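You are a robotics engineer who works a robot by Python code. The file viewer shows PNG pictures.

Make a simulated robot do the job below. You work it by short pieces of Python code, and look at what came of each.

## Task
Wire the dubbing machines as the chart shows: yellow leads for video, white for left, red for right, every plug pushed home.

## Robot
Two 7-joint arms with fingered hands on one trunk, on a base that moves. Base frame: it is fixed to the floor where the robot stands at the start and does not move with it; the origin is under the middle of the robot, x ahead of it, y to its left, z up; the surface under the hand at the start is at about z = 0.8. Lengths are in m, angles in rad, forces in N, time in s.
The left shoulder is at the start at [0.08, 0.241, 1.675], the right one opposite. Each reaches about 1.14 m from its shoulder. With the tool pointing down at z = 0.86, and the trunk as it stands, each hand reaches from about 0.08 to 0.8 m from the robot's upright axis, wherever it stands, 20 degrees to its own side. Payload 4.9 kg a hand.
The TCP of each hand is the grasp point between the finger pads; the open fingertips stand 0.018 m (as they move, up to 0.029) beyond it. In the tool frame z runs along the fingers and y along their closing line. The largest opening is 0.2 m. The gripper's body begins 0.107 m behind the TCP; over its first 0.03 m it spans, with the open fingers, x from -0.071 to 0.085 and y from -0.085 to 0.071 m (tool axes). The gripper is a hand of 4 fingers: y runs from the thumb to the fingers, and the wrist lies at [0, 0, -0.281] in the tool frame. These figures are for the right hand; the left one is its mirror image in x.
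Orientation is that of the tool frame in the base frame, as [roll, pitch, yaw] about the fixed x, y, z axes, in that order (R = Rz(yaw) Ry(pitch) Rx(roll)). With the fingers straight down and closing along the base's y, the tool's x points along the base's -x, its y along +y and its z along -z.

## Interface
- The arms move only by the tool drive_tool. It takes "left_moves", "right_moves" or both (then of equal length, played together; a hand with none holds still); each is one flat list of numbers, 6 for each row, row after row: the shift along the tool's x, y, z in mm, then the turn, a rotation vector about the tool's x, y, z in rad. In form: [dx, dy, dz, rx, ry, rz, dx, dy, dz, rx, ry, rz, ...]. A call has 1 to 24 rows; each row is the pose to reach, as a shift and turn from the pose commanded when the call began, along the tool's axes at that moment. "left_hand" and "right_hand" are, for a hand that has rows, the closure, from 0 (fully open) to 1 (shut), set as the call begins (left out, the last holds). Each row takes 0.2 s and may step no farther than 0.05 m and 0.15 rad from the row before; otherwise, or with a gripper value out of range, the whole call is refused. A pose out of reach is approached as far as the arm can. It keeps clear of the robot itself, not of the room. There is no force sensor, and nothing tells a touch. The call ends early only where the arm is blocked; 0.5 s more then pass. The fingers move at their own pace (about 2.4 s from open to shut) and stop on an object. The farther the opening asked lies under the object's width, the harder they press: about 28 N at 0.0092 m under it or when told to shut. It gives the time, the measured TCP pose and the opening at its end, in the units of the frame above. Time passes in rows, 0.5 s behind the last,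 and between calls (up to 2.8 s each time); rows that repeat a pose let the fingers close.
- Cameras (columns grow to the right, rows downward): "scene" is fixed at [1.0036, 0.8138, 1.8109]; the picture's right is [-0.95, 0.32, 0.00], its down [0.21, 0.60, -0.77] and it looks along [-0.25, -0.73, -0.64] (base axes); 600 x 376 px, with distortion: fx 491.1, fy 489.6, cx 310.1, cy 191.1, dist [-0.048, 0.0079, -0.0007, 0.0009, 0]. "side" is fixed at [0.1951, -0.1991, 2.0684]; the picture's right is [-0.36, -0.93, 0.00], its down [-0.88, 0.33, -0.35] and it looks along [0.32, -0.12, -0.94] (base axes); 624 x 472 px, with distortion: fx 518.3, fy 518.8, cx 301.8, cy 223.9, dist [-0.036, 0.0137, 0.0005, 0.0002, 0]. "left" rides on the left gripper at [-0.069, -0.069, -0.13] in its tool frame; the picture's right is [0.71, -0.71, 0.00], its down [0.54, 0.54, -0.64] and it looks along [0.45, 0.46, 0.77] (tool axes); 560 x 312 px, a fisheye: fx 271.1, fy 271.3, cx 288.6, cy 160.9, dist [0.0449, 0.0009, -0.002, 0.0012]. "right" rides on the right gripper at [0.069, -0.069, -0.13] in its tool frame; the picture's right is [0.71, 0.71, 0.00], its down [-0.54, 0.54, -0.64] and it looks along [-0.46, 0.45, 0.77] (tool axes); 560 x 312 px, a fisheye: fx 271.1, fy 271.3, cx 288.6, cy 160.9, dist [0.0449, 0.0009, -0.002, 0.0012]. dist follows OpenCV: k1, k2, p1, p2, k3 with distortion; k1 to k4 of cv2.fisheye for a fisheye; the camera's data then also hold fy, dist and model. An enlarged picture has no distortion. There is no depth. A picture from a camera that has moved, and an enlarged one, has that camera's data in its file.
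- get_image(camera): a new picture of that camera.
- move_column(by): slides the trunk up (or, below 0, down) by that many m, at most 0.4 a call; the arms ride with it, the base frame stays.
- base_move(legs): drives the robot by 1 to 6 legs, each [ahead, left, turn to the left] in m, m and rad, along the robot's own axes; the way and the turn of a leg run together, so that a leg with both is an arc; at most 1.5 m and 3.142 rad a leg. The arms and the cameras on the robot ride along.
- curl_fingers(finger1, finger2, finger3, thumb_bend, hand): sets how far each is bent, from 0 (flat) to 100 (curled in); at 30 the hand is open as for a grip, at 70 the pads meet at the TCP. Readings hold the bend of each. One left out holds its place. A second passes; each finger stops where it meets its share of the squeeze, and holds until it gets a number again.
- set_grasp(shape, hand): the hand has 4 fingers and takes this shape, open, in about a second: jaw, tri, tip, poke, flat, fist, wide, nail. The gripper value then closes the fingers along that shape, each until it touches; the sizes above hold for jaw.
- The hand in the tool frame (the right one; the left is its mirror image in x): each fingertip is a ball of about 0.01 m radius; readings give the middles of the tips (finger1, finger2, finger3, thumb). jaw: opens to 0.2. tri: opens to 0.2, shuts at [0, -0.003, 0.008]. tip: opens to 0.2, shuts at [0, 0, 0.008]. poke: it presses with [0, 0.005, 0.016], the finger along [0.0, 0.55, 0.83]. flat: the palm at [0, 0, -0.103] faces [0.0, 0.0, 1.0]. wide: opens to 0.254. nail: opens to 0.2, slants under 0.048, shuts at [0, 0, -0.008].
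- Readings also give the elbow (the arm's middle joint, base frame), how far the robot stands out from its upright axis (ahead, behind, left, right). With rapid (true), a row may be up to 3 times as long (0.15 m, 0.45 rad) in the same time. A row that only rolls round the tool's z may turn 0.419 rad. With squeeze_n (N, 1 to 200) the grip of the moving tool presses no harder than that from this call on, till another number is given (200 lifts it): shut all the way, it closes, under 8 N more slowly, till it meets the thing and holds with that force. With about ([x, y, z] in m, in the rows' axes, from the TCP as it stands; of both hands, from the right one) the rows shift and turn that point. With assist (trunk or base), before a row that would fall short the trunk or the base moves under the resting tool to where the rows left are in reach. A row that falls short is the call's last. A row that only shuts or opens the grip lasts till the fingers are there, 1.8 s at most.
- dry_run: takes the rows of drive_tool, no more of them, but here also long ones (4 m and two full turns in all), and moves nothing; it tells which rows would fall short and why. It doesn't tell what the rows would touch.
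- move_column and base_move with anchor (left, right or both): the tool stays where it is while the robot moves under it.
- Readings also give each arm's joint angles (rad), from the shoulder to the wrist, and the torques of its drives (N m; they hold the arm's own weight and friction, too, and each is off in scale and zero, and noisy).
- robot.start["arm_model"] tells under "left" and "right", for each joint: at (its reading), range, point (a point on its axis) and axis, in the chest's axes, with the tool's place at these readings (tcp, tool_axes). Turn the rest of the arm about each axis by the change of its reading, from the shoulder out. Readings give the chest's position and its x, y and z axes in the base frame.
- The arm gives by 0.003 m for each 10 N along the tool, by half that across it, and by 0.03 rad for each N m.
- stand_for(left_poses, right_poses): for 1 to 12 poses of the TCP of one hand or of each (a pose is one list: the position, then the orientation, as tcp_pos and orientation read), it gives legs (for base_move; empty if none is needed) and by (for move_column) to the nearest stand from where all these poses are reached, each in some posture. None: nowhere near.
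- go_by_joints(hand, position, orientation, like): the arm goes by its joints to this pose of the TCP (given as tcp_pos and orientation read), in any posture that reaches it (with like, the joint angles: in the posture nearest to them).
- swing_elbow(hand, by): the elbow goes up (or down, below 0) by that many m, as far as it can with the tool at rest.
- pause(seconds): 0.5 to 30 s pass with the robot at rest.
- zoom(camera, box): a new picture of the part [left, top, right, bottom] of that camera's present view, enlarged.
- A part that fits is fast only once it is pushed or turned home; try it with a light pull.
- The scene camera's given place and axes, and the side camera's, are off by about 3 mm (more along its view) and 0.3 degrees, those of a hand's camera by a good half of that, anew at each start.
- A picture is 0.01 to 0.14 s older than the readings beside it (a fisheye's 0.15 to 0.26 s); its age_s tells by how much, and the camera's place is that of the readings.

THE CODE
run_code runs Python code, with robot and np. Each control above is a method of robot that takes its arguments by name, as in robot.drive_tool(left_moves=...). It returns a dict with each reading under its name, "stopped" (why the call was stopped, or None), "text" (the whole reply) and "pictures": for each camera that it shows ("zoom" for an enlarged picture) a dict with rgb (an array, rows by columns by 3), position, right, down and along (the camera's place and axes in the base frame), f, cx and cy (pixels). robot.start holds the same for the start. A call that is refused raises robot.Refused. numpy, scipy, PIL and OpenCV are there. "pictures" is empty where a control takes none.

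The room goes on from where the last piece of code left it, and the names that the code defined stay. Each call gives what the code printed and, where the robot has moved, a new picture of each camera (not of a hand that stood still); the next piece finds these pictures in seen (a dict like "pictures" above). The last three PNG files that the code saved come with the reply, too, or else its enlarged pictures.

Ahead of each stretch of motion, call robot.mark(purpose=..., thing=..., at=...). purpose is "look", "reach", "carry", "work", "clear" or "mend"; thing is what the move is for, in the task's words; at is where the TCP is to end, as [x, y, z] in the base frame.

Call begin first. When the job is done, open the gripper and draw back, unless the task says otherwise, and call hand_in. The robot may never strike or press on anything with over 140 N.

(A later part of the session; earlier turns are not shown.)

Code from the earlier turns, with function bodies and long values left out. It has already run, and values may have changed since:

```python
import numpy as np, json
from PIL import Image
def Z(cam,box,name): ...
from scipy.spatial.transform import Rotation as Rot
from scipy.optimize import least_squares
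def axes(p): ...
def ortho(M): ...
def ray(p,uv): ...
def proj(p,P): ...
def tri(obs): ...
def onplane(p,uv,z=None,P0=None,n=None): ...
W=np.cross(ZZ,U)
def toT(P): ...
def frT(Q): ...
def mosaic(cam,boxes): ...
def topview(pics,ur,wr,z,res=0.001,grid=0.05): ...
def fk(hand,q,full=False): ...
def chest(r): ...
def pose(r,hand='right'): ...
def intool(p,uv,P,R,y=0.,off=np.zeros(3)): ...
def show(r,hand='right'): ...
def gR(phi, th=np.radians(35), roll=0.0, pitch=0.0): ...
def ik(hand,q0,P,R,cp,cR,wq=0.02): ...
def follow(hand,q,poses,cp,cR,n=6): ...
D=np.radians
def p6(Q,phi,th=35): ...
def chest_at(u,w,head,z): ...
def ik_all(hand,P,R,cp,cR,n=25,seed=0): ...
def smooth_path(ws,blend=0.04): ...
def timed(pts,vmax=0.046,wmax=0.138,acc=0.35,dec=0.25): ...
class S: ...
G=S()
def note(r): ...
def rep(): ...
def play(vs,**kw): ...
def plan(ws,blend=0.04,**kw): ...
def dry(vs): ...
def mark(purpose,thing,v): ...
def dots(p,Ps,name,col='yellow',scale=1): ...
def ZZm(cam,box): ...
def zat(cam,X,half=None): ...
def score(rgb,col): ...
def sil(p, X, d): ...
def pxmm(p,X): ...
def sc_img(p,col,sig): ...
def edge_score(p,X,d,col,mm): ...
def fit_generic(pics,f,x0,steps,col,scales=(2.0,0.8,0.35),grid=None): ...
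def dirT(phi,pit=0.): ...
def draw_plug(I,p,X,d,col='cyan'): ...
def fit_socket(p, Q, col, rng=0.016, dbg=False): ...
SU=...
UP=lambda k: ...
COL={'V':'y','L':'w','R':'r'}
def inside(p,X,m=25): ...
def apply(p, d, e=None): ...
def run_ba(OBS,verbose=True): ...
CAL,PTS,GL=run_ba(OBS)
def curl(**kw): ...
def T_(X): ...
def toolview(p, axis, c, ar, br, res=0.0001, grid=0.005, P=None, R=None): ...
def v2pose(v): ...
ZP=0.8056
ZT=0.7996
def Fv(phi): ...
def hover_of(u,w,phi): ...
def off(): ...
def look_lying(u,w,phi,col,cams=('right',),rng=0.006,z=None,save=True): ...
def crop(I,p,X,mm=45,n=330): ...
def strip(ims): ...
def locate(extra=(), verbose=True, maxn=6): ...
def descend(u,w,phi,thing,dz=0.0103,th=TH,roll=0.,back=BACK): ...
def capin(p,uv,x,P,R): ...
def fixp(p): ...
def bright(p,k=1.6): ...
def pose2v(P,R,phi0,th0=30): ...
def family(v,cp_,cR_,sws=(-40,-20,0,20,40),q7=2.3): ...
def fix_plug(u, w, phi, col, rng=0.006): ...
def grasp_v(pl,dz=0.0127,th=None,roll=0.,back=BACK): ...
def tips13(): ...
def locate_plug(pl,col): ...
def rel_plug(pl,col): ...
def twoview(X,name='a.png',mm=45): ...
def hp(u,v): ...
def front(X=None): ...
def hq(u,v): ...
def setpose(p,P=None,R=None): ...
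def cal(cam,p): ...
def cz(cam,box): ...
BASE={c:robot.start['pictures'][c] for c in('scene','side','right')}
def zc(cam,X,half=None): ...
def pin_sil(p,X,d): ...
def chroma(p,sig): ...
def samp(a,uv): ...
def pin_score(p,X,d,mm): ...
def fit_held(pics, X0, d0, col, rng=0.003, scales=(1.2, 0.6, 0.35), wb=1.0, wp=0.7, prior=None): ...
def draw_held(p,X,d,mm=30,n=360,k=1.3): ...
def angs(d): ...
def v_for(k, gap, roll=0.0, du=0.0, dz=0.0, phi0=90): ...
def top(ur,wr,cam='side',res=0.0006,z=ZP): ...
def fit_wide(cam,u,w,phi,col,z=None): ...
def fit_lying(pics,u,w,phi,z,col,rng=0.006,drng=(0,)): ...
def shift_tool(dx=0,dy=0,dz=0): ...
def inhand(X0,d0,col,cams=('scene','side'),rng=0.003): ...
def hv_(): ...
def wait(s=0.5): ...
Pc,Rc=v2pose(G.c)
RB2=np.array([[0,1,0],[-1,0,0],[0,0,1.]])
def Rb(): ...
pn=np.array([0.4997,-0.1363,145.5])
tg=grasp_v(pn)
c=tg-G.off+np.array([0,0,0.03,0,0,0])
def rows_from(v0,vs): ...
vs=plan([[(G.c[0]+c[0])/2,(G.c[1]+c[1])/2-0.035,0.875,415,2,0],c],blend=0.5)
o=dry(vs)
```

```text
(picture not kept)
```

```python
def locate(extra=(),verbose=True,maxn=5,maxd=0.55):
    base=cal('right',BASE['right']);obs=[];cand=[]
    for k in SU:
        if k in G.used: continue
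        X=frT(PTS[k]);v=X-base['position']
        if inside(base,X,12) and v@W/np.linalg.norm(v)>0.22 and np.linalg.norm(v)<maxd: cand.append((np.linalg.norm(v),k))
    for _,k in sorted(cand)[:10]:
        if len(obs)>=maxn: break
        X=frT(PTS[k]);p=zc('right',X)
        Qn,uv,q=fit_socket(p,PTS[k],COL[k[-1]],rng=0.007)
        if q>0.6: obs.append((p,uv,X,k))
    for (u,w,ph,col) in extra:
        X=frT([u,w,ZP])
        if not inside(base,X,15): continue
        p=zc('right',X);x,q=fit_lying([p],u,w,ph,ZP,col,0.004)
        if q>0.36: obs.append((p,proj(p,frT([x[0],x[1],ZP]))[0],X,'plug'))
    def res(e):
        Re=Rot.from_rotvec(e[3:]).as_matrix();out=[e[:3]/0.0009,e[3:]/0.002]
        for p,uv,X,k in obs:
            Xl=G.P+Re.T@(X-G.P-e[:3]);dist=(Xl-p['position'])@p['along']
            out.append((proj(p,Xl)[0]-uv)*dist/p['f']/0.00025)
        return np.concatenate(out)
    s=least_squares(res,np.zeros(6),x_scale=0.001,loss='soft_l1',f_scale=2);e=s.x
    G.tP=G.P+e[:3];G.tR=Rot.from_rotvec(e[3:]).as_matrix()@G.R;G.t=pose2v(G.tP,G.tR,G.c[3]);G.e=e
    if verbose: print('locate',[o[3] for o in obs],'true-meas',np.round((G.t-G.m)[:3]*1000,1),'true-cmd',np.round((G.t-G.c)[:3]*1000,1),np.round((G.t-G.c)[3:],2),'res mm',np.round(np.abs(s.fun[6:]).max()*0.25,2) if obs else None)
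    return G.t
pn=fix_plug(*pn,'r')
locate([(*pn,'r')])
tg=grasp_v(pn,dz=0.0123); c=tg-(G.t-G.c)+np.array([0,0,0.015,0,0,0])
play([(G.c+c)/2,c,c],squeeze_n=1)
locate([(*pn,'r')]); print('err',np.round((G.t-tg)[:3]*1000,1))
z=zc('scene',G.P,(40,25)); sd=zc('side',G.P)
Image.fromarray(bright(z,1.3)['rgb']).save('b.png');Image.fromarray(bright(sd,1.3)['rgb']).save('c.png');Image.fromarray(bright(cz('right',[220,60,340,180]),1.3)['rgb']).save('a.png')
```

```text
plug [([0.4998, -0.1363, 145.9173], 0.16), ([0.5008, -0.1366, 147.6047], 0.52)]
locate ['SA_R', 'SA_L', 'plug'] true-meas [ 1.6  0.5 -0.8] true-cmd [ 6.1 -0.8 -2.1] [ 0.08  0.12 -0.09] res mm 0.12
t 143.8 stopped None | cmd [ 0.4981 -0.1379  0.829 ] [147.5  37.9   0.1] | meas-cmd mm [ 5.1 -1.6 -2.8] deg [-0.06  0.14  0.14]
  tips [-0.0006, -0.0232, -0.0676] [-0.0002, 0.0192, -0.024] q [-0.332, -0.88, 1.356, 1.452, 1.574, -1.246, -1.546] tau [0.72, -23.61, 11.83, 7.15, 1.11, 0.15, 0.11] elbow [ 0.48 -0.59  1.17] chest z 1.458
locate ['SA_R', 'SA_L', 'plug'] true-meas [ 2.3 -0.1  0.5] true-cmd [ 7.4 -1.6 -2.3] [0.04 0.29 0.1 ] res mm 0.37
err [ 1.3 -0.8 14.8]
at 144 s; pictures: scene, right, side, b.png, c.png, a.png
```

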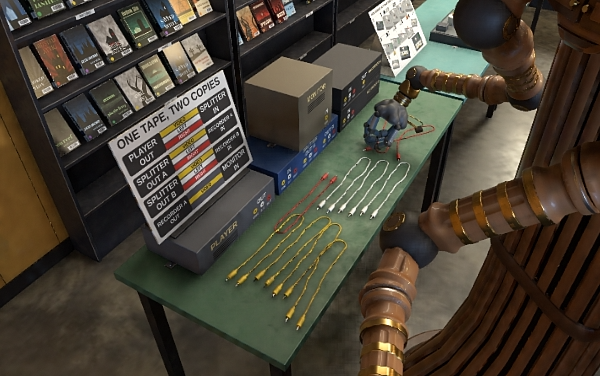

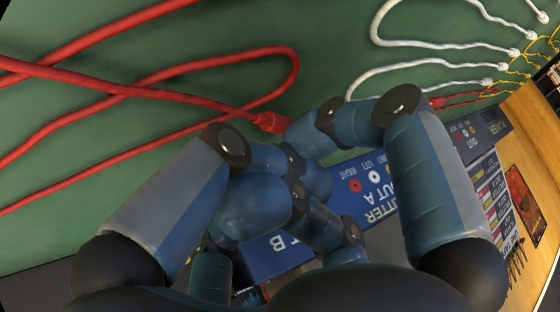

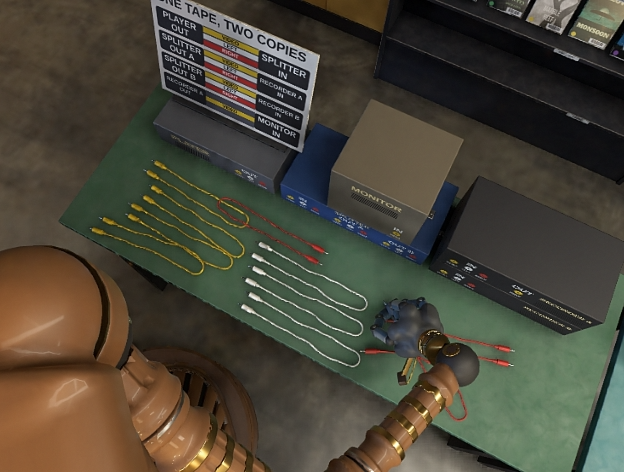

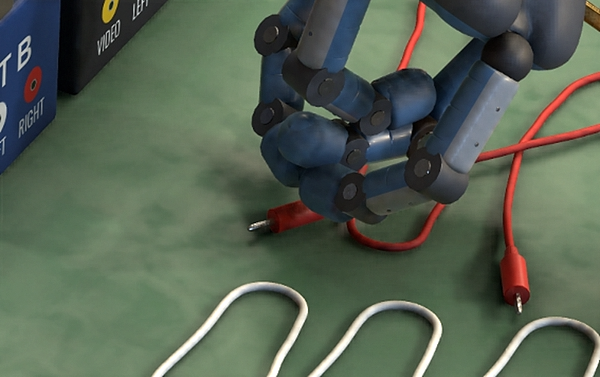

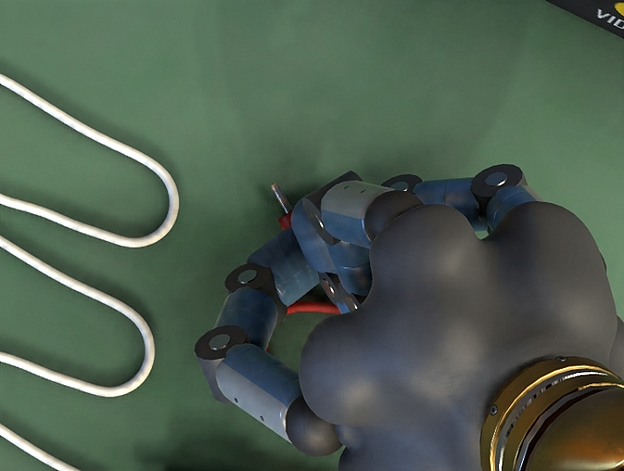

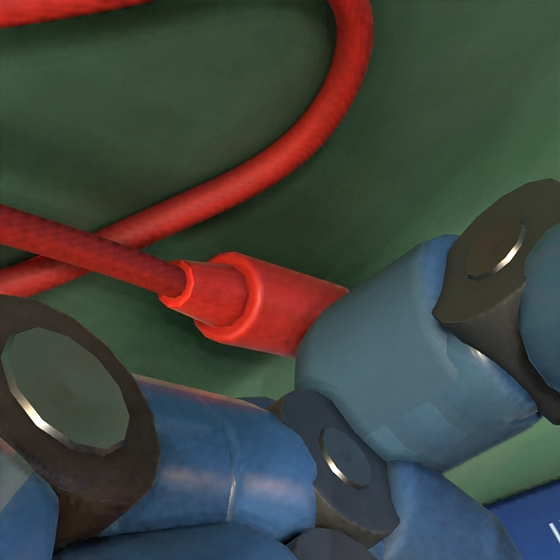

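```python
import inspect
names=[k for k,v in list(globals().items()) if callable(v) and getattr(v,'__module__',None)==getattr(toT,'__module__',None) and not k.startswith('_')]
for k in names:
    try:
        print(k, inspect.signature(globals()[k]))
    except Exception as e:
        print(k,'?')
print({k:(v if not isinstance(v,dict) else '...') for k,v in vars(G).items() if not k.startswith('__')})
from PIL import Image
Image.new('RGB',(8,8)).save('a.png')
```

```text
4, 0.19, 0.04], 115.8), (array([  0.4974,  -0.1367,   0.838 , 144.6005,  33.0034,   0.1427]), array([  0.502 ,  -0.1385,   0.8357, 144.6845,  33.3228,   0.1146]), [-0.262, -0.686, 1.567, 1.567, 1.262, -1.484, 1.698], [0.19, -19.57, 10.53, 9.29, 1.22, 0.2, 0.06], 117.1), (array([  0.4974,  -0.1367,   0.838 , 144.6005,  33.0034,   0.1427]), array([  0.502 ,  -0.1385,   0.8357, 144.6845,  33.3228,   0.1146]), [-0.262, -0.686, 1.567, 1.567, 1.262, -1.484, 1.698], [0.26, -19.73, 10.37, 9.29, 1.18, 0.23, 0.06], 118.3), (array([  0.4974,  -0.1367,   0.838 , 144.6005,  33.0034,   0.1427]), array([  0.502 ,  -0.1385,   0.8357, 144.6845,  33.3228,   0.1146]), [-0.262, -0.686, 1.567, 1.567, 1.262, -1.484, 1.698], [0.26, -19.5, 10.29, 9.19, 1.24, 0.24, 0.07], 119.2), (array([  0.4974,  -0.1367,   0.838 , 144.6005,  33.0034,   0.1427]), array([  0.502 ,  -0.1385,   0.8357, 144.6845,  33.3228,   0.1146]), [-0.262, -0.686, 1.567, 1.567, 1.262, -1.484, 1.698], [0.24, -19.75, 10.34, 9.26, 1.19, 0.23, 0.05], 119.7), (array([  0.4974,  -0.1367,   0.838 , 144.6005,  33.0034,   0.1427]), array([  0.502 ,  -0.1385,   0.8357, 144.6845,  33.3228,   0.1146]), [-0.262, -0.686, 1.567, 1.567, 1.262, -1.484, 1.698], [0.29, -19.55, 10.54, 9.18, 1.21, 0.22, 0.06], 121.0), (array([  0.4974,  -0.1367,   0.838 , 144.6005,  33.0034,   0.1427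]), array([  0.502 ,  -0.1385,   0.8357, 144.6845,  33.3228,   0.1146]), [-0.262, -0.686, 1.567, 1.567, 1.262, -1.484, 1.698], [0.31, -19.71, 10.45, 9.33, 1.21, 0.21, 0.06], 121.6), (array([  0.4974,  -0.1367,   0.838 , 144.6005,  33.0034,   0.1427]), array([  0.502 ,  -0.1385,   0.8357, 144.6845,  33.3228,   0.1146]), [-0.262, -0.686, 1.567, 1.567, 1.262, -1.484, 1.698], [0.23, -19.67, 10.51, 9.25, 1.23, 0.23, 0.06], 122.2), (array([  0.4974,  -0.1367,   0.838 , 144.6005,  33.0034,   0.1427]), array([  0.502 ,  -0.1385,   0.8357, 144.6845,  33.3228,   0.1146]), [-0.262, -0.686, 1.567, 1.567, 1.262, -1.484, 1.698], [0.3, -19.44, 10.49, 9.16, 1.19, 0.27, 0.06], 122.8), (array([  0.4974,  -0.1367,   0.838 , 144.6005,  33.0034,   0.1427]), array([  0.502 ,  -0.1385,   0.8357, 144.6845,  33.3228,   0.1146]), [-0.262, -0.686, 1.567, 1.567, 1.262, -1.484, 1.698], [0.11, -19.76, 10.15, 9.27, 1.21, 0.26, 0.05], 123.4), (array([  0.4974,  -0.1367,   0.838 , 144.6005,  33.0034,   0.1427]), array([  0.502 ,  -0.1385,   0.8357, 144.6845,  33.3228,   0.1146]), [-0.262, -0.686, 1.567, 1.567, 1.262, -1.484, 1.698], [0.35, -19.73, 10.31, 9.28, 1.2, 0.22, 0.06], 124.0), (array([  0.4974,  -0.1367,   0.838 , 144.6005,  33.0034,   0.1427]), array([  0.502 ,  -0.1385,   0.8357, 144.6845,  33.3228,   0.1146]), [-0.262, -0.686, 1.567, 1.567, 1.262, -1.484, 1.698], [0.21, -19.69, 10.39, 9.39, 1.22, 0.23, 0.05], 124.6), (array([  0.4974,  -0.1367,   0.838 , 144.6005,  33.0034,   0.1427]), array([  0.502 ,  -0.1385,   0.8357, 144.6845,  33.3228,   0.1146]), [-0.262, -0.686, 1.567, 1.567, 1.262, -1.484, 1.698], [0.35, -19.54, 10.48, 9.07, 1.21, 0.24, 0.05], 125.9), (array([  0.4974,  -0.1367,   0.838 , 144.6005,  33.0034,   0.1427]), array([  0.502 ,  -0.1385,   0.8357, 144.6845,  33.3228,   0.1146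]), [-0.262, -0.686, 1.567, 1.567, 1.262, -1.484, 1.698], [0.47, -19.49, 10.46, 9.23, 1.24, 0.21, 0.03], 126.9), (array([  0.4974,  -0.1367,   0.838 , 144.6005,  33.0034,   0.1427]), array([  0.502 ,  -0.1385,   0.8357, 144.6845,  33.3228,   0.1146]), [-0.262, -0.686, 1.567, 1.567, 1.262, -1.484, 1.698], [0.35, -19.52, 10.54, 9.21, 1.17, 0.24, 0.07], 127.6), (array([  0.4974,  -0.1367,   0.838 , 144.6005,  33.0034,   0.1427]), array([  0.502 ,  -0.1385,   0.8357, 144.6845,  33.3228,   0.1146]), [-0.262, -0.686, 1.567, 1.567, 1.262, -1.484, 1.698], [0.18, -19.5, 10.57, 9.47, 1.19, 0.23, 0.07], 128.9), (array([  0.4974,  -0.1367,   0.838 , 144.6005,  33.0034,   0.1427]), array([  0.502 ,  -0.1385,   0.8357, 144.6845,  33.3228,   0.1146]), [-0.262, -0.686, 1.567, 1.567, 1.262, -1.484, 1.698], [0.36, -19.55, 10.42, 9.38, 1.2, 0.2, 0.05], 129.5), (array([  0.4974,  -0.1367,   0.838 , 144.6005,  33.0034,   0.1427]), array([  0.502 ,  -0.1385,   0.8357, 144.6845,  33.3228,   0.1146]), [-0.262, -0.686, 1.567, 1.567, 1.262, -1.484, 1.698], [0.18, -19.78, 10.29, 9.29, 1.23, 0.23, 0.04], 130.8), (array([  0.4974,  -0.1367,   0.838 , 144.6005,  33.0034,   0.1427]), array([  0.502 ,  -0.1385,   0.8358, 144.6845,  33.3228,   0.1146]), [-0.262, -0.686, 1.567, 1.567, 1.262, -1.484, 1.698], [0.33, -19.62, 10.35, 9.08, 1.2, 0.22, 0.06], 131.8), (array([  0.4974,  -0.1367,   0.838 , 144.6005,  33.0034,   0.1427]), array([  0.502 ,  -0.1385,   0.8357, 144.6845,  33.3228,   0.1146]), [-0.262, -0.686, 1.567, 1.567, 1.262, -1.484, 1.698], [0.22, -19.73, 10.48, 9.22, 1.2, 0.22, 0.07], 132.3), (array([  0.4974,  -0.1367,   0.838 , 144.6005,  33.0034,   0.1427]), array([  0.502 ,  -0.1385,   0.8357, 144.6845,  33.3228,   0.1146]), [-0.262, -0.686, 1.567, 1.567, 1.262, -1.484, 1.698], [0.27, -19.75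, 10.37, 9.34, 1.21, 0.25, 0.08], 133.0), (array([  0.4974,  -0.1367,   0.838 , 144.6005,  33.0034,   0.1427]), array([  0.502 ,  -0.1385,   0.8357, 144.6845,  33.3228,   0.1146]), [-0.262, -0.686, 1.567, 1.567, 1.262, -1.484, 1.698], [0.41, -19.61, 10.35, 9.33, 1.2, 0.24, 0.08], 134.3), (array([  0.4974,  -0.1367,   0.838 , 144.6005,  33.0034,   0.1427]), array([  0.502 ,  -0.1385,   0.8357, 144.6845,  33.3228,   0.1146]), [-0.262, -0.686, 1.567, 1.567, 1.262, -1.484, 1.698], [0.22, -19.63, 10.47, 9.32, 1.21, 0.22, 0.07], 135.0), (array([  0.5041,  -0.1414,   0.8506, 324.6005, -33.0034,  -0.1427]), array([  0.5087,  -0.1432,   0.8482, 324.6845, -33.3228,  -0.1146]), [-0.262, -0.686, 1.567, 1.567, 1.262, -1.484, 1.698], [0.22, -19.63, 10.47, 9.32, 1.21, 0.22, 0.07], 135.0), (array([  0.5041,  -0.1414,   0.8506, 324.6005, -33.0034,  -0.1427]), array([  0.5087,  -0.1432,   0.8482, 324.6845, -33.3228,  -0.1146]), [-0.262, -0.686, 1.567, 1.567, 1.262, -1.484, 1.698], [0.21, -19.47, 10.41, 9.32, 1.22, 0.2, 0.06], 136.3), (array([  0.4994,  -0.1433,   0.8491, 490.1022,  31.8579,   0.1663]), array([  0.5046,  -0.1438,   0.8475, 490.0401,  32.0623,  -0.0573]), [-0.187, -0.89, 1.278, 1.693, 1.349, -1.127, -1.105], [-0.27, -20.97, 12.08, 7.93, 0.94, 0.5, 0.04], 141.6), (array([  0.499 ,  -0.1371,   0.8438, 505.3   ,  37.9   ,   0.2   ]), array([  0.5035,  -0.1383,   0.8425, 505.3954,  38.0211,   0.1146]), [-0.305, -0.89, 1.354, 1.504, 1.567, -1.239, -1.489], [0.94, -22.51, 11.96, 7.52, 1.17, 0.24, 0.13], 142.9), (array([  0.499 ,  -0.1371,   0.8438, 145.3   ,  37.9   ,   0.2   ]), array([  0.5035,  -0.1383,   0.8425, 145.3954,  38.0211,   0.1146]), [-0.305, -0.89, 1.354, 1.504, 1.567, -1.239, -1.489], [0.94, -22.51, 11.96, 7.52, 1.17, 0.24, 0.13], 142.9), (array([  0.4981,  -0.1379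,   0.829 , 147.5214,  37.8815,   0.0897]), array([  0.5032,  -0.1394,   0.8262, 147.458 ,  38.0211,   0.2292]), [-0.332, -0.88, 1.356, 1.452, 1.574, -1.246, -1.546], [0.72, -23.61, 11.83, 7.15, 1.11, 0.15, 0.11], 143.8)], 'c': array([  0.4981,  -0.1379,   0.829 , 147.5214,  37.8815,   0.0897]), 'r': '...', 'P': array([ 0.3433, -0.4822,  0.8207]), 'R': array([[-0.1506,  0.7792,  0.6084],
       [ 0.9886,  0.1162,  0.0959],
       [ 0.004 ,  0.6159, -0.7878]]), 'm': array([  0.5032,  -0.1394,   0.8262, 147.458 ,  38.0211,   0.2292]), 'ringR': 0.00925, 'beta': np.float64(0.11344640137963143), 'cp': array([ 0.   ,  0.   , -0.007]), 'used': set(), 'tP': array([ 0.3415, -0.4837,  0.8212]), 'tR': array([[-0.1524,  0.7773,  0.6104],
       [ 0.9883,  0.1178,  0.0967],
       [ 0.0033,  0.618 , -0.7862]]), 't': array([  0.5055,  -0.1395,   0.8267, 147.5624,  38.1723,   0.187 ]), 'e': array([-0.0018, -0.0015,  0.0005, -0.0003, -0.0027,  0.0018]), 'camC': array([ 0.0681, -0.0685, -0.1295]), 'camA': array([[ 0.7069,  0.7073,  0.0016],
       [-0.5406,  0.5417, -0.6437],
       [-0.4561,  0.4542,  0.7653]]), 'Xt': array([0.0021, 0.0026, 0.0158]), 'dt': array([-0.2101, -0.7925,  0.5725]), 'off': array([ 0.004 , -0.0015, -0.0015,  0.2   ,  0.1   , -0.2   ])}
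at 144 s; pictures: a.png
```

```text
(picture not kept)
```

```python
print()
Image.new('RGB',(8,8)).save('a.png')
```

```text
Z (cam, box, name); axes (p); ortho (M); ray (p, uv); proj (p, P); tri (obs); onplane (p, uv, z=None, P0=None, n=None); toT (P); frT (Q); mosaic (cam, boxes); topview (pics, ur, wr, z, res=0.001, grid=0.05); fk (hand, q, full=False); chest (r); pose (r, hand='right'); intool (p, uv, P, R, y=0.0, off=array([0., 0., 0.])); show (r, hand='right'); gR (phi, th=np.float64(0.6108652381980153), roll=0.0, pitch=0.0); ik (hand, q0, P, R, cp, cR, wq=0.02); follow (hand, q, poses, cp, cR, n=6); p6 (Q, phi, th=35); chest_at (u, w, head, z); ik_all (hand, P, R, cp, cR, n=25, seed=0); zc (cam, X, half=None); v2pose (v); pose2v (P, R, phi0, th0=30); smooth_path (ws, blend=0.04); timed (pts, vmax=0.046, wmax=0.138, acc=0.35, dec=0.25); rows_from (v0, vs); note (r); rep (); play (vs, **kw); plan (ws, blend=0.04, **kw); dry (vs); mark (purpose, thing, v); dots (p, Ps, name, col='yellow', scale=1); ZZm (cam, box); zat (cam, X, half=None); score (rgb, col); sil (p, X, d); pxmm (p, X); sc_img (p, col, sig); edge_score (p, X, d, col, mm); fit_generic (pics, f, x0, steps, col, scales=(2.0, 0.8, 0.35), grid=None); dirT (phi, pit=0.0); fit_lying (pics, u, w, phi, z, col, rng=0.006, drng=(0,)); draw_plug (I, p, X, d, col='cyan'); fit_socket (p, Q, col, rng=0.016, dbg=False); UP (k); inside (p, X, m=25); apply (p, d, e=None); run_ba (OBS, verbose=True); curl (**kw); cz (cam, box); T_ (X); toolview (p, axis, c, ar, br, res=0.0001, grid=0.005, P=None, R=None); Rb (); Fv (phi); hover_of (u, w, phi); off (); look_lying (u, w, phi, col, cams=('right',), rng=0.006, z=None, save=True); crop (I, p, X, mm=45, n=330); strip (ims); locate (extra=(), verbose=True, maxn=5, maxd=0.55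); descend (u, w, phi, thing, dz=0.0103, th=35, roll=0.0, back=0.004); capin (p, uv, x, P, R); fixp (p); bright (p, k=1.6); family (v, cp_, cR_, sws=(-40, -20, 0, 20, 40), q7=2.3); fix_plug (u, w, phi, col, rng=0.006); grasp_v (pl, dz=0.0127, th=None, roll=0.0, back=0.004); tips13 (); locate_plug (pl, col); rel_plug (pl, col); twoview (X, name='a.png', mm=45); hp (u, v); hq (u, v); front (X=None); setpose (p, P=None, R=None); cal (cam, p); pin_sil (p, X, d); chroma (p, sig); samp (a, uv); pin_score (p, X, d, mm); fit_held (pics, X0, d0, col, rng=0.003, scales=(1.2, 0.6, 0.35), wb=1.0, wp=0.7, prior=None); draw_held (p, X, d, mm=30, n=360, k=1.3); angs (d); v_for (k, gap, roll=0.0, du=0.0, dz=0.0, phi0=90); top (ur, wr, cam='side', res=0.0006, z=0.8056); fit_wide (cam, u, w, phi, col, z=None); shift_tool (dx=0, dy=0, dz=0); inhand (X0, d0, col, cams=('scene', 'side'), rng=0.003); hv_ (); wait (s=0.5); 
at 144 s; pictures: a.png
```

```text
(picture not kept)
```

```python
for c in ['scene','side','right']:
    p=robot.get_image(camera=c)['pictures'][c]
    Image.fromarray(p['rgb']).resize((p['rgb'].shape[1]*2,p['rgb'].shape[0]*2),Image.LANCZOS).save(c+'.png')
print(G.r['text'])
```

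```text
clock: 143.8
left_tcp_pos: [0.8614, 0.6224, 0.8885]
left_orientation: [3.139, -0.001, 3.137]
left_width: 0.1999
left_shape: jaw
left_bend: [30.0, 30.0, 30.0, 30.0]
left_fingertips: [[-0.1099, -0.0003, 0.0076], [0.0007, 0.1104, 0.0081], [0.1101, -0.0002, 0.0076], [-0.0001, -0.1099, 0.0075]]
left_joint angles: [-0.813, 0.888, 1.724, 1.848, -0.876, -1.63, 0.501]
left_joint torques: [-0.2, 20.12, -11.36, 7.69, 0.14, -0.11, 0.04]
left_elbow: [0.6314, 0.2784, 1.1723]
right_tcp_pos: [0.3433, -0.4822, 0.8207]
right_orientation: [2.478, -0.004, 1.722]
right_width: 0.0114
right_shape: fingers
right_bend: [75.0, 100.0, 75.0, 85.0]
right_fingertips: [[0.0104, -0.0003, -0.0109], [-0.0006, -0.0232, -0.0676], [-0.0091, 0.0001, -0.0104], [-0.0002, 0.0192, -0.024]]
right_joint angles: [-0.332, -0.88, 1.356, 1.452, 1.574, -1.246, -1.546]
right_joint torques: [0.72, -23.61, 11.83, 7.15, 1.11, 0.15, 0.11]
right_elbow: [0.0601, -0.1258, 1.1677]
right joints allow a turn about the tool's z of: [4.538, -1.396]
trunk travel left (down, up): [-0.478, 0.362]
robot x, y, heading: [0.2851, 0.2611, -0.004]
stands out: [0.694, 0.315, 0.486, 0.828]
chest position: [0.2877, 0.2584, 1.458]
chest axes: [[1.0, -0.0049, -0.0012], [0.0049, 1.0, 0.002], [0.0012, -0.002, 1.0]]
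at 144 s; pictures: scene.png, side.png, right.png
```

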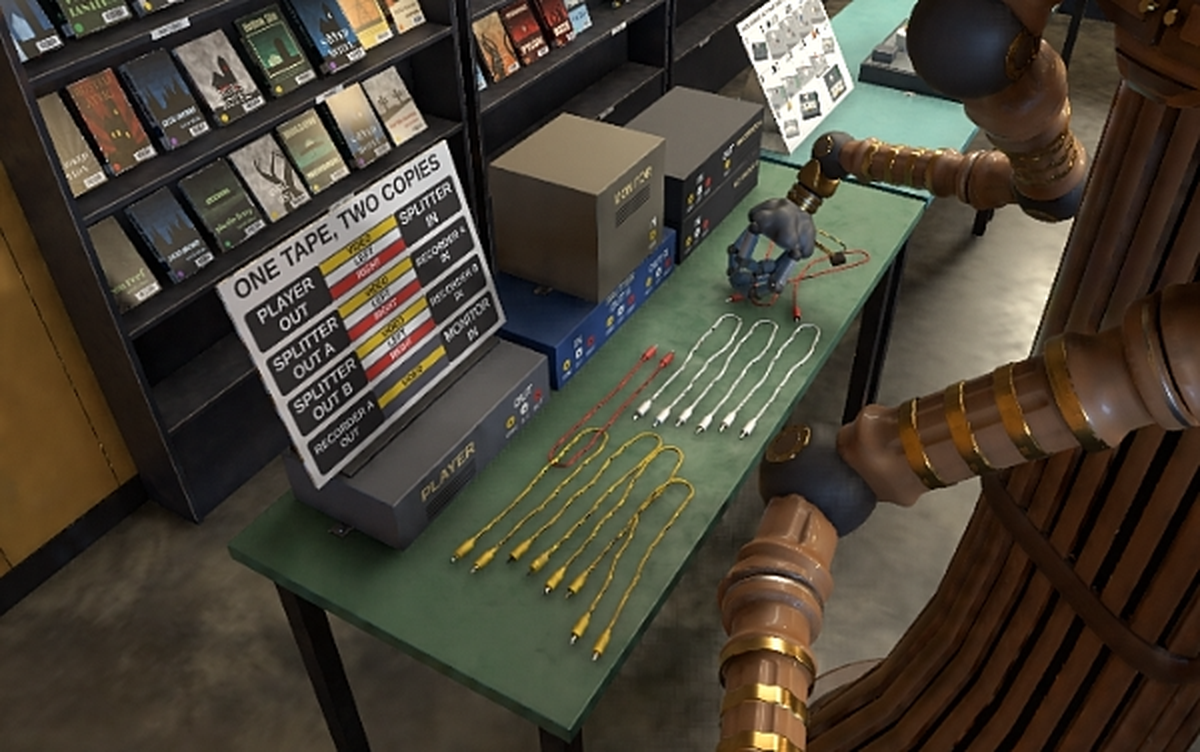

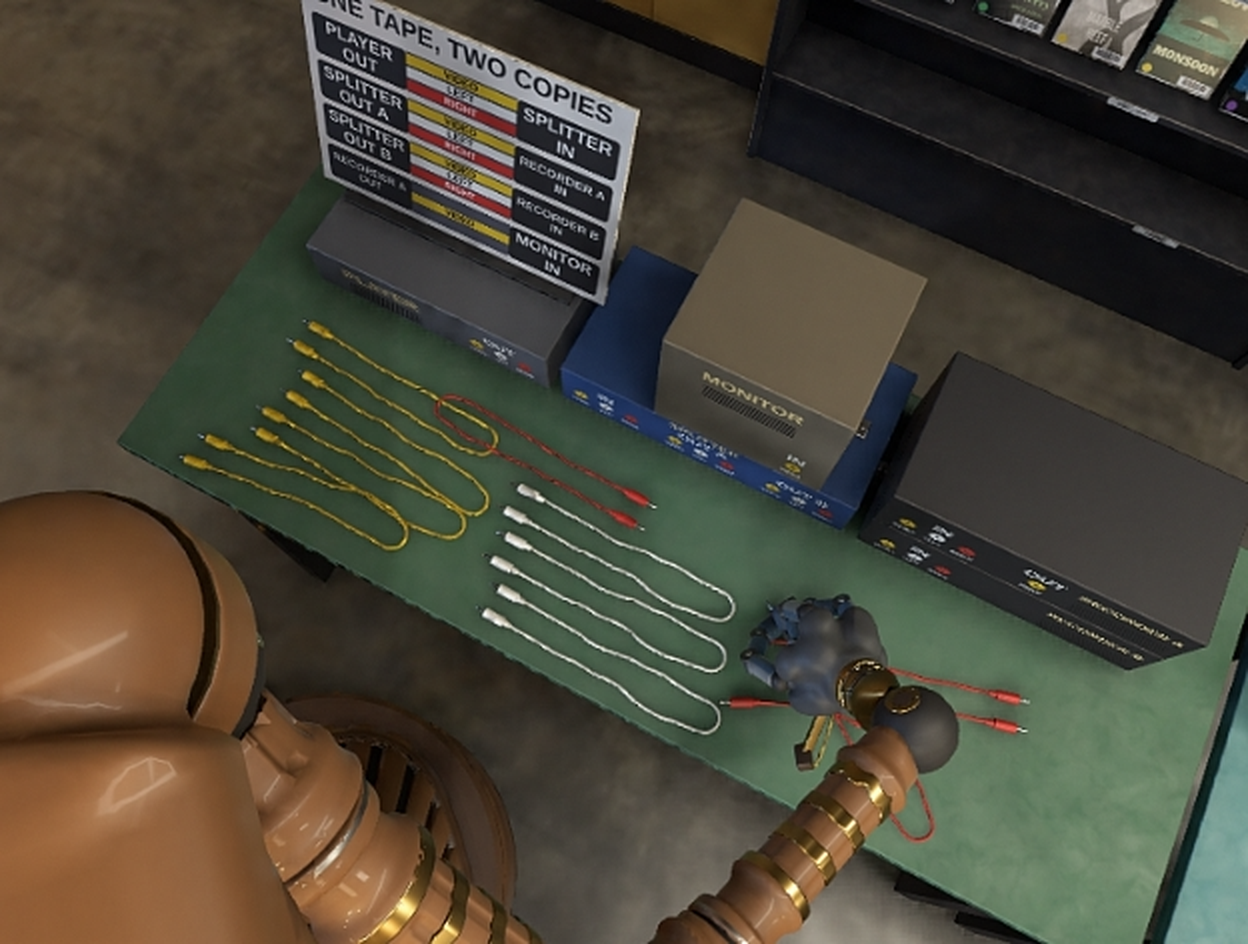

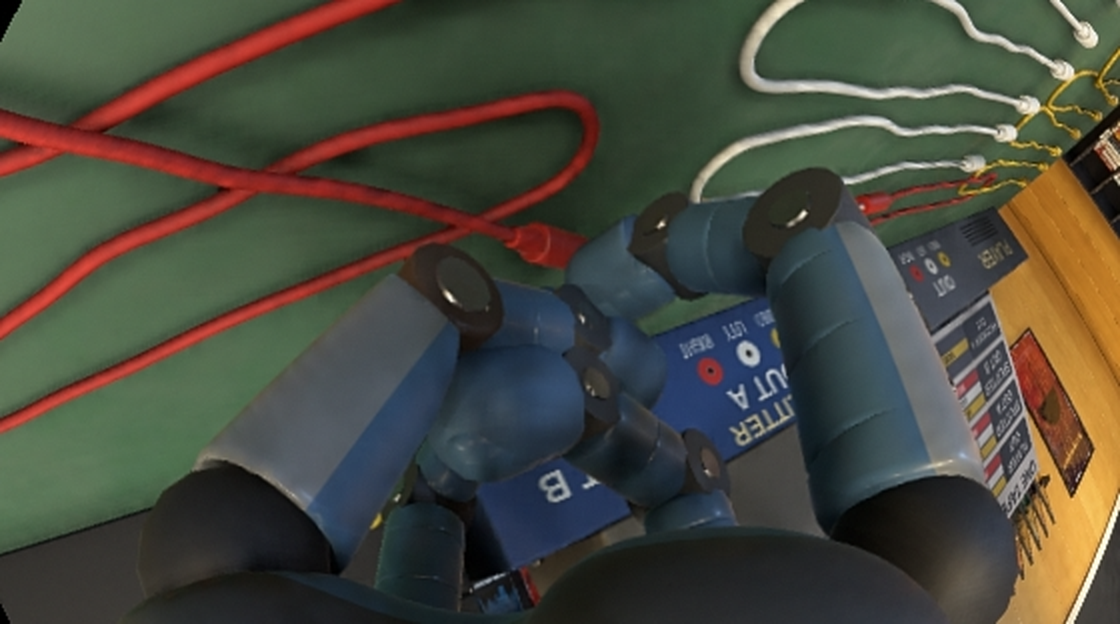

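```python
def rz():
    a,b=tips13(); return (a[0]-b[0])/2,(a[2]+b[2])/2,(a[0]+b[0])/2
print(tg, G.t, G.c)
pn=np.array([0.4998,-0.1363,145.8])
tg=grasp_v(pn,dz=0.012)
cmd=tg-(G.t-G.c); cmd[3:]=[146.0,37.9,0]
print('target',tg,'cmd',cmd)
vs=plan([cmd],vmax=0.008)
print(len(vs))
mark('reach','red lead, first plug',cmd)
curl(finger1=30,finger3=30); print(rz())
n=0
while rz()[0]<0.0145 and n<8:
    wait(0.5); print(rz()); n+=1
play(vs); print(rz())
curl(finger1=100,finger3=100); print(rz(),G.r['right_joint torques'])
for i in range(3):
    wait(0.5); print(rz(),G.r['right_joint torques'])
X=frT([pn[0],pn[1],ZP])
strip([hv_(),front()]).save('a.png')
```

```text
[  0.5042  -0.1387   0.8119 147.6047  38.       0.    ] [  0.5055  -0.1395   0.8267 147.5624  38.1723   0.187 ] [  0.4981  -0.1379   0.829  147.5214  37.8815   0.0897]
target [  0.5031  -0.1385   0.8116 145.8     38.       0.    ] cmd [  0.4957  -0.1369   0.8139 146.      37.9      0.    ]
6
t 145.1 bend [73.0, 100.0, 73.0, 85.0] tips [[0.0148, -0.0008, -0.0085], [-0.0006, -0.0232, -0.0676], [-0.0151, 0.0003, -0.0078], [-0.0003, 0.0198, -0.0238]] None
(0.014950000000000001, -0.008150000000000001, -0.00014999999999999996)
t 146.5 stopped None | cmd [ 0.4957 -0.1369  0.8139] [146.   37.9   0. ] | meas-cmd mm [ 4.7 -1.9 -0.5] deg [ 0.2   0.12 -0.11]
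  tips [-0.0006, -0.0232, -0.0676] [-0.0003, 0.0198, -0.0238] q [-0.326, -0.859, 1.347, 1.438, 1.56, -1.222, -1.548] tau [0.4, -21.71, 10.91, 7.13, 0.88, 0.15, 0.09] elbow [ 0.48 -0.59  1.16] chest z 1.458
(0.0216, -0.00435, 0.0005999999999999998)
t 147.4 bend [70.0, 100.0, 71.0, 86.0] tips [[0.021, -0.0002, -0.005], [-0.0006, -0.0232, -0.0676], [-0.021, 0.0001, -0.004], [-0.0001, 0.02, -0.0253]] None
(0.021, -0.0045000000000000005, 0.0) [0.53, -22.37, 11.28, 6.66, 0.88, 0.03, 0.08]
147.9 [70.0, 100.0, 71.0, 85.0] [[0.0203, 0.0005, -0.0044], [-0.0006, -0.0232, -0.0676], [-0.021, 0.0001, -0.004], [-0.0002, 0.0203, -0.0246]]
(0.02065, -0.004200000000000001, -0.00035000000000000135) [0.48, -22.73, 11.35, 6.57, 0.8, 0.07, 0.06]
148.4 [70.0, 100.0, 71.0, 86.0] [[0.0203, 0.0005, -0.0044], [0.0002, -0.0226, -0.0655], [-0.021, 0.0001, -0.004], [-0.0006, 0.0214, -0.0252]]
(0.02065, -0.004200000000000001, -0.00035000000000000135) [0.57, -22.77, 11.36, 6.45, 0.84, 0.05, 0.1]
148.9 [70.0, 100.0, 71.0, 85.0] [[0.0203, 0.0005, -0.0044], [0.001, -0.0234, -0.0672], [-0.021, 0.0001, -0.004], [-0.0005, 0.0199, -0.0258]]
(0.02065, -0.004200000000000001, -0.00035000000000000135) [0.54, -22.75, 11.33, 6.59, 0.82, 0.08, 0.12]
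at 149 s; pictures: scene, right, side, a.png
```

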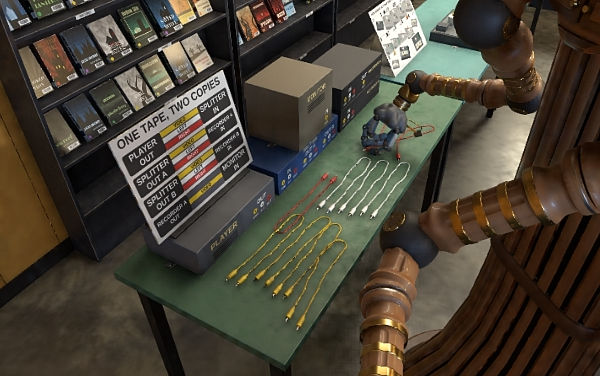

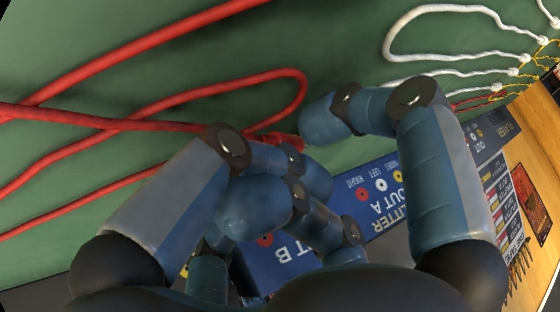

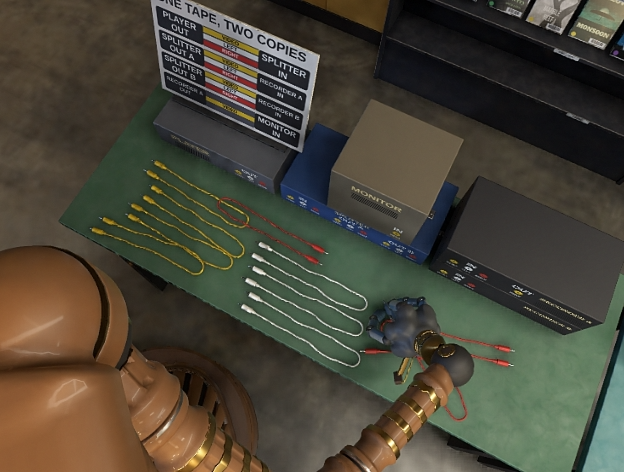

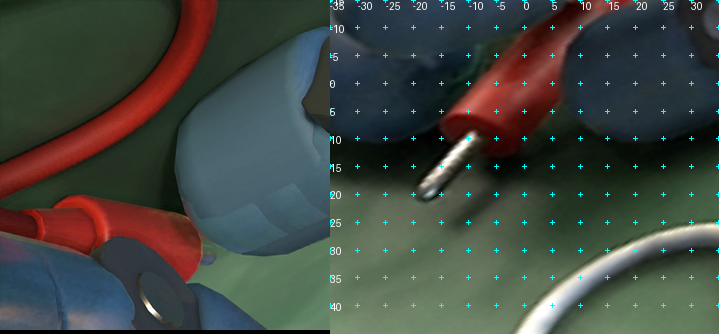

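```python
locate()
pics=[fixp(zc('right',X)),zc('scene',X)]
x,q=fit_lying(pics,*pn,ZP,'R' if 'R' in str(COL.keys()) and False else COL['R'],0.003)
print(x,q)
print('pinch - grasp',np.round((G.t-grasp_v(x,dz=0.012))[:3]*1000,1), 'lateral',np.round(np.cross(Fv(x[2]),(G.t-grasp_v(x))[:3])[2]*1000,2))
Xp=frT([x[0],x[1],ZP]);d=dirT(x[2])
strip([draw_held(p,Xp,d,mm=40) for p in pics]).save('a.png')
for t in tips13(): print(np.round(toT(G.tP+G.tR@np.array(t))-[0,0,ZT],4))
```

```text
locate ['SA_R', 'SA_L', 'SA_V'] true-meas [ 0.6  0.6 -0.3] true-cmd [ 5.1 -1.4 -1.1] [ 0.15  0.1  -0.11] res mm 0.03
[  0.4998  -0.136  146.8945] 0.2718021273612976
pinch - grasp [-2.3 -0.2  1.3] lateral 1.39
[ 0.4879 -0.1541  0.0115]
[ 0.5109 -0.1198  0.011 ]
at 149 s; pictures: a.png
```

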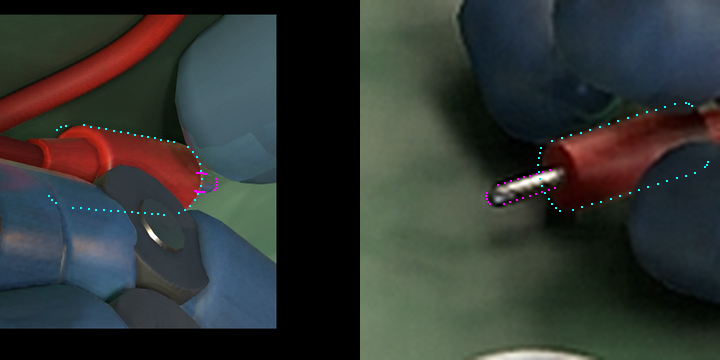

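```python
def Lv(phi): return np.array([-np.sin(D(phi)),np.cos(D(phi)),0])
v=G.c.copy(); v[:3]-=Lv(146.5)*0.001
play([v],squeeze_n=6); print(rz())
curl(finger1=100,finger3=100); print(rz(),G.r['right_joint torques'])
wait(0.5); print(rz(),G.r['right_joint torques'])
strip([hv_(),front()]).save('a.png')
```

```text
t 149.6 stopped None | cmd [ 0.4963 -0.1361  0.8139] [146.   37.9   0. ] | meas-cmd mm [ 3.1 -1.6 -0.8] deg [ 0.2   0.12 -0.  ]
  tips [0.0, -0.0225, -0.0653] [-0.0004, 0.0201, -0.0252] q [-0.33, -0.859, 1.347, 1.435, 1.559, -1.222, -1.548] tau [-0.08, -22.71, 11.2, 6.55, 0.83, 0.31, 0.09] elbow [ 0.47 -0.59  1.16] chest z 1.458
(0.0204, -0.00455, -0.00010000000000000113)
t 150.6 bend [71.0, 100.0, 71.0, 87.0] tips [[0.0189, 0.0011, -0.0045], [0.0, -0.0225, -0.0653], [-0.018, 0.0008, -0.0051], [-0.0013, 0.0214, -0.0259]] None
(0.01845, -0.0048000000000000004, 0.00045000000000000075) [0.18, -22.11, 10.77, 6.95, 0.87, 0.08, 0.08]
151.1 [71.0, 100.0, 71.0, 87.0] [[0.0189, 0.0011, -0.0045], [-0.0006, -0.0237, -0.0666], [-0.018, 0.0008, -0.0051], [0.0001, 0.0211, -0.0253]]
(0.01845, -0.0048000000000000004, 0.00045000000000000075) [0.05, -21.94, 10.73, 6.72, 0.91, 0.05, 0.1]
at 151 s; pictures: scene, side, a.png
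```

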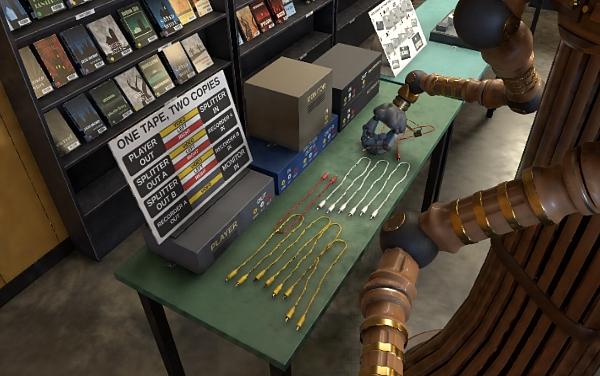

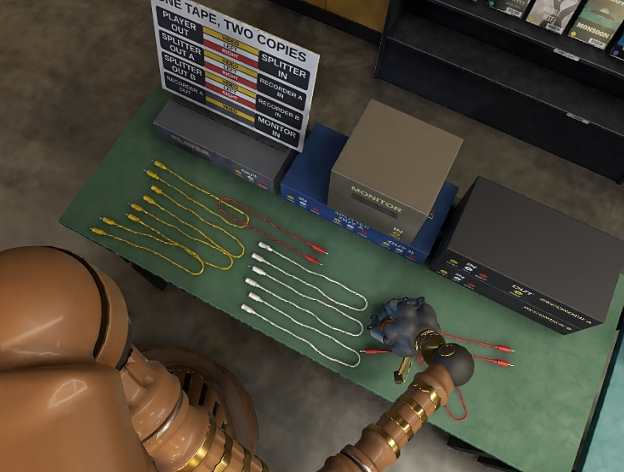

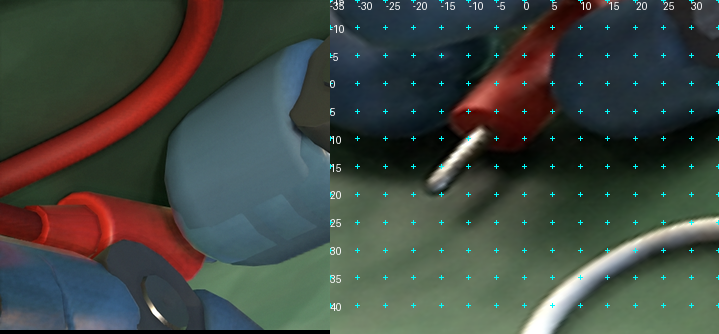

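```python
v=G.c.copy(); v[2]+=0.03
mark('carry','red lead, first plug',v)
play(plan([v],vmax=0.008)); print(rz())
strip([hv_(),front()]).save('a.png')
```

```text
t 153.1 stopped None | cmd [ 0.4963 -0.1361  0.8439] [146.   37.9   0. ] | meas-cmd mm [ 5.3 -1.7 -0.7] deg [ 0.2   0.12 -0.11]
  tips [-0.0006, -0.0237, -0.0666] [-0.0005, 0.0209, -0.0266] q [-0.311, -0.887, 1.358, 1.503, 1.564, -1.244, -1.497] tau [-0.17, -23.29, 12.32, 6.85, 1.29, 0.05, 0.03] elbow [ 0.48 -0.6   1.17] chest z 1.458
(0.0191, -0.00405, 0.0002999999999999999)
at 153 s; pictures: scene, right, side, a.png
```

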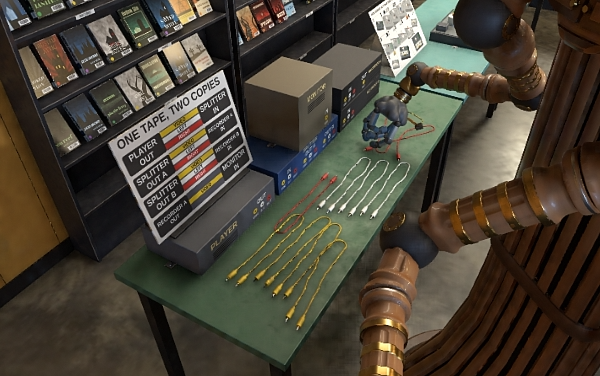

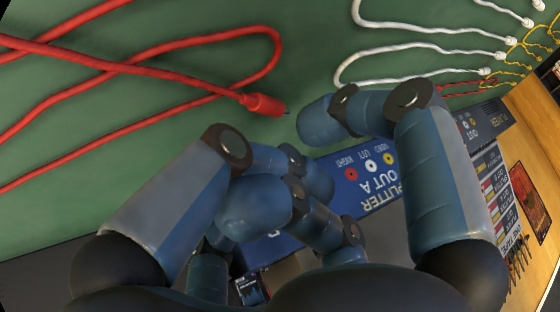

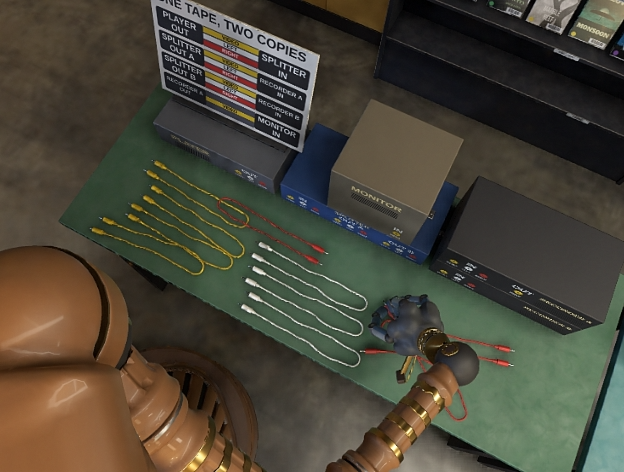

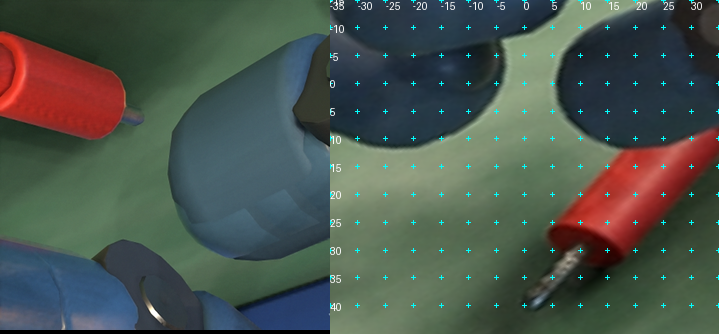

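```python
locate()
X=frT([pn[0],pn[1],ZP])
pics=[fixp(zc('right',X)),zc('scene',X)]
for p in pics:
    x,q=fit_lying([p],*pn,ZP,COL['R'],0.003); print(x,q)
x,q=fit_lying(pics,*pn,ZP,COL['R'],0.003); print(x,q)
Xp=frT([x[0],x[1],ZP]);d=dirT(x[2])
strip([draw_held(p,Xp,d,mm=40) for p in pics]).save('a.png')
print(rz())
```

```text
locate ['SA_R', 'SA_L', 'SA_V'] true-meas [ 0.1 -0.1 -1.2] true-cmd [ 5.4 -1.8 -1.9] [ 0.19  0.07 -0.1 ] res mm 0.12
[  0.4999  -0.1361 146.0226] 0.7698569297790527
[  0.5009  -0.1366 148.7512] 0.43091869354248047
[  0.4999  -0.1361 145.9993] 0.5784484148025513
(0.0191, -0.00405, 0.0002999999999999999)
at 153 s; pictures: a.png
```

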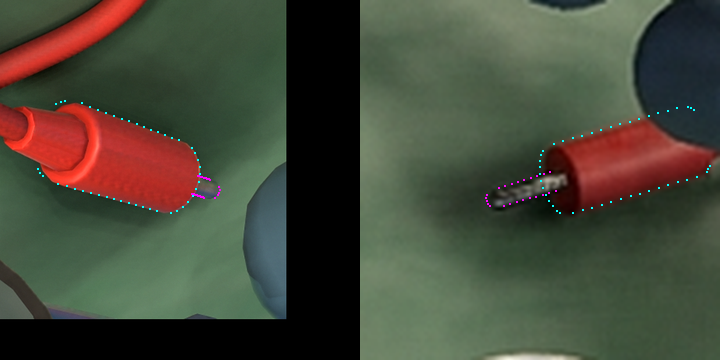

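```python
pn=np.array([0.4999,-0.1361,146.0])
tg=grasp_v(pn,dz=0.011,back=0.006)
cmd=tg-(G.t-G.c); cmd[3:]=[145.8,37.9,0.1]
cmd[:3]+=Lv(146)*0.0003
print(cmd)
mark('mend','red lead, first plug',cmd)
play(plan([cmd],vmax=0.012),squeeze_n=200); print(rz())
locate()
print('lateral',np.round(np.cross(Fv(pn[2]),(G.t-tg)[:3])[2]*1000,2),np.round((G.t-tg)[:3]*1000,1))
im0=[hv_(),front()]
curl(finger1=100,finger3=100); print(rz(),G.r['right_joint torques'])
strip(im0+[hv_(),front()]).save('a.png')
```

```text
[  0.4993  -0.1379   0.8125 145.8     37.9      0.1   ]
t 154.8 stopped None | cmd [ 0.4993 -0.1379  0.8125] [145.8  37.9   0.1] | meas-cmd mm [ 4.6 -1.8  0.3] deg [ 0.05  0.24 -0.16]
  tips [0.0003, -0.0243, -0.0661] [0.0001, 0.0199, -0.0244] q [-0.325, -0.857, 1.353, 1.431, 1.56, -1.225, -1.552] tau [0.68, -22.61, 10.24, 6.59, 0.59, -0.06, 0.15] elbow [ 0.47 -0.59  1.16] chest z 1.458
(0.01915, -0.004999999999999999, 0.0002500000000000002)
locate ['SB_R', 'SA_R', 'SA_L'] true-meas [ 0.6  0.2 -0.2] true-cmd [ 5.2 -1.6  0.1] [ 0.02  0.28 -0.12] res mm 0.09
lateral 0.29 [-0.4 -0.1  2. ]
t 155.7 bend [72.0, 100.0, 72.0, 86.0] tips [[0.0131, 0.0014, -0.0037], [-0.0004, -0.0245, -0.0652], [-0.014, 0.0012, -0.0039], [0.0001, 0.0196, -0.0227]] None
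(0.01355, -0.0038, -0.0004499999999999999) [-0.14, -21.43, 9.52, 5.46, 0.28, 0.0, 0.08]
at 157 s; pictures: scene, right, side, a.png
```

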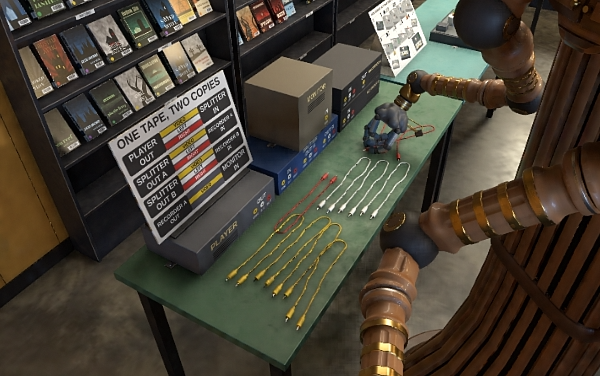

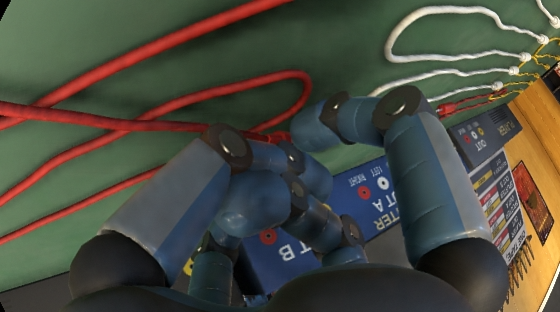

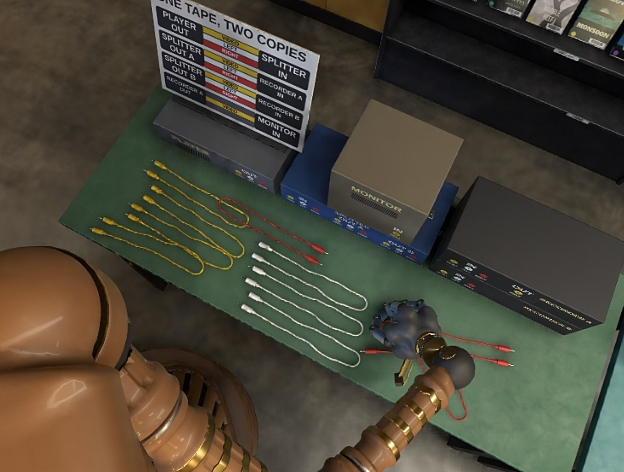

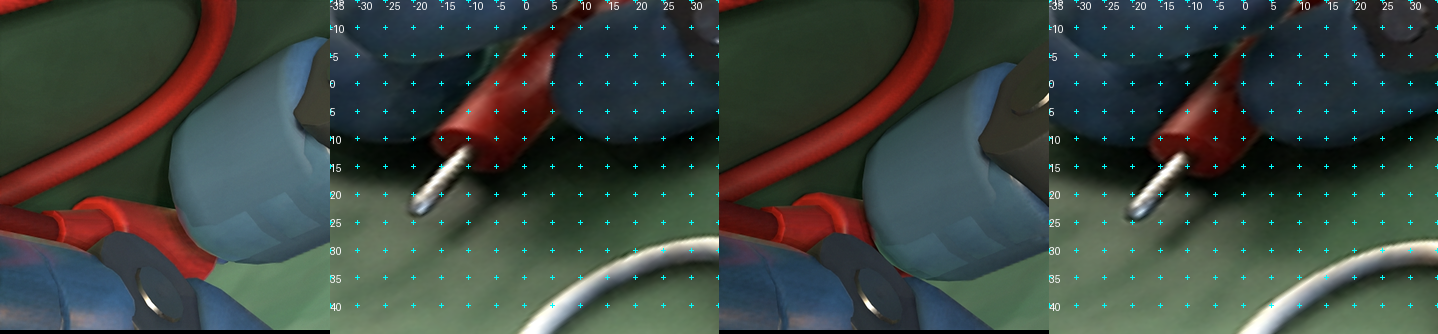

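```python
v=G.c.copy(); v[2]+=0.03
mark('carry','red lead, first plug',v)
play(plan([v],vmax=0.008)); print(rz())
strip([hv_(),front()]).save('a.png')
```

```text
t 160.0 stopped None | cmd [ 0.4993 -0.1379  0.8425] [145.8  37.9   0.1] | meas-cmd mm [ 3.8 -0.9 -1.3] deg [0.05 0.06 0.07]
  tips [-0.0004, -0.0245, -0.0652] [0.0004, 0.0197, -0.0214] q [-0.307, -0.883, 1.361, 1.499, 1.562, -1.248, -1.499] tau [0.31, -22.41, 12.25, 7.04, 1.31, 0.09, 0.04] elbow [ 0.48 -0.6   1.17] chest z 1.4588
(0.0149, -0.0011, 9.99999999999994e-05)
at 160 s; pictures: scene, right, side, a.png
```

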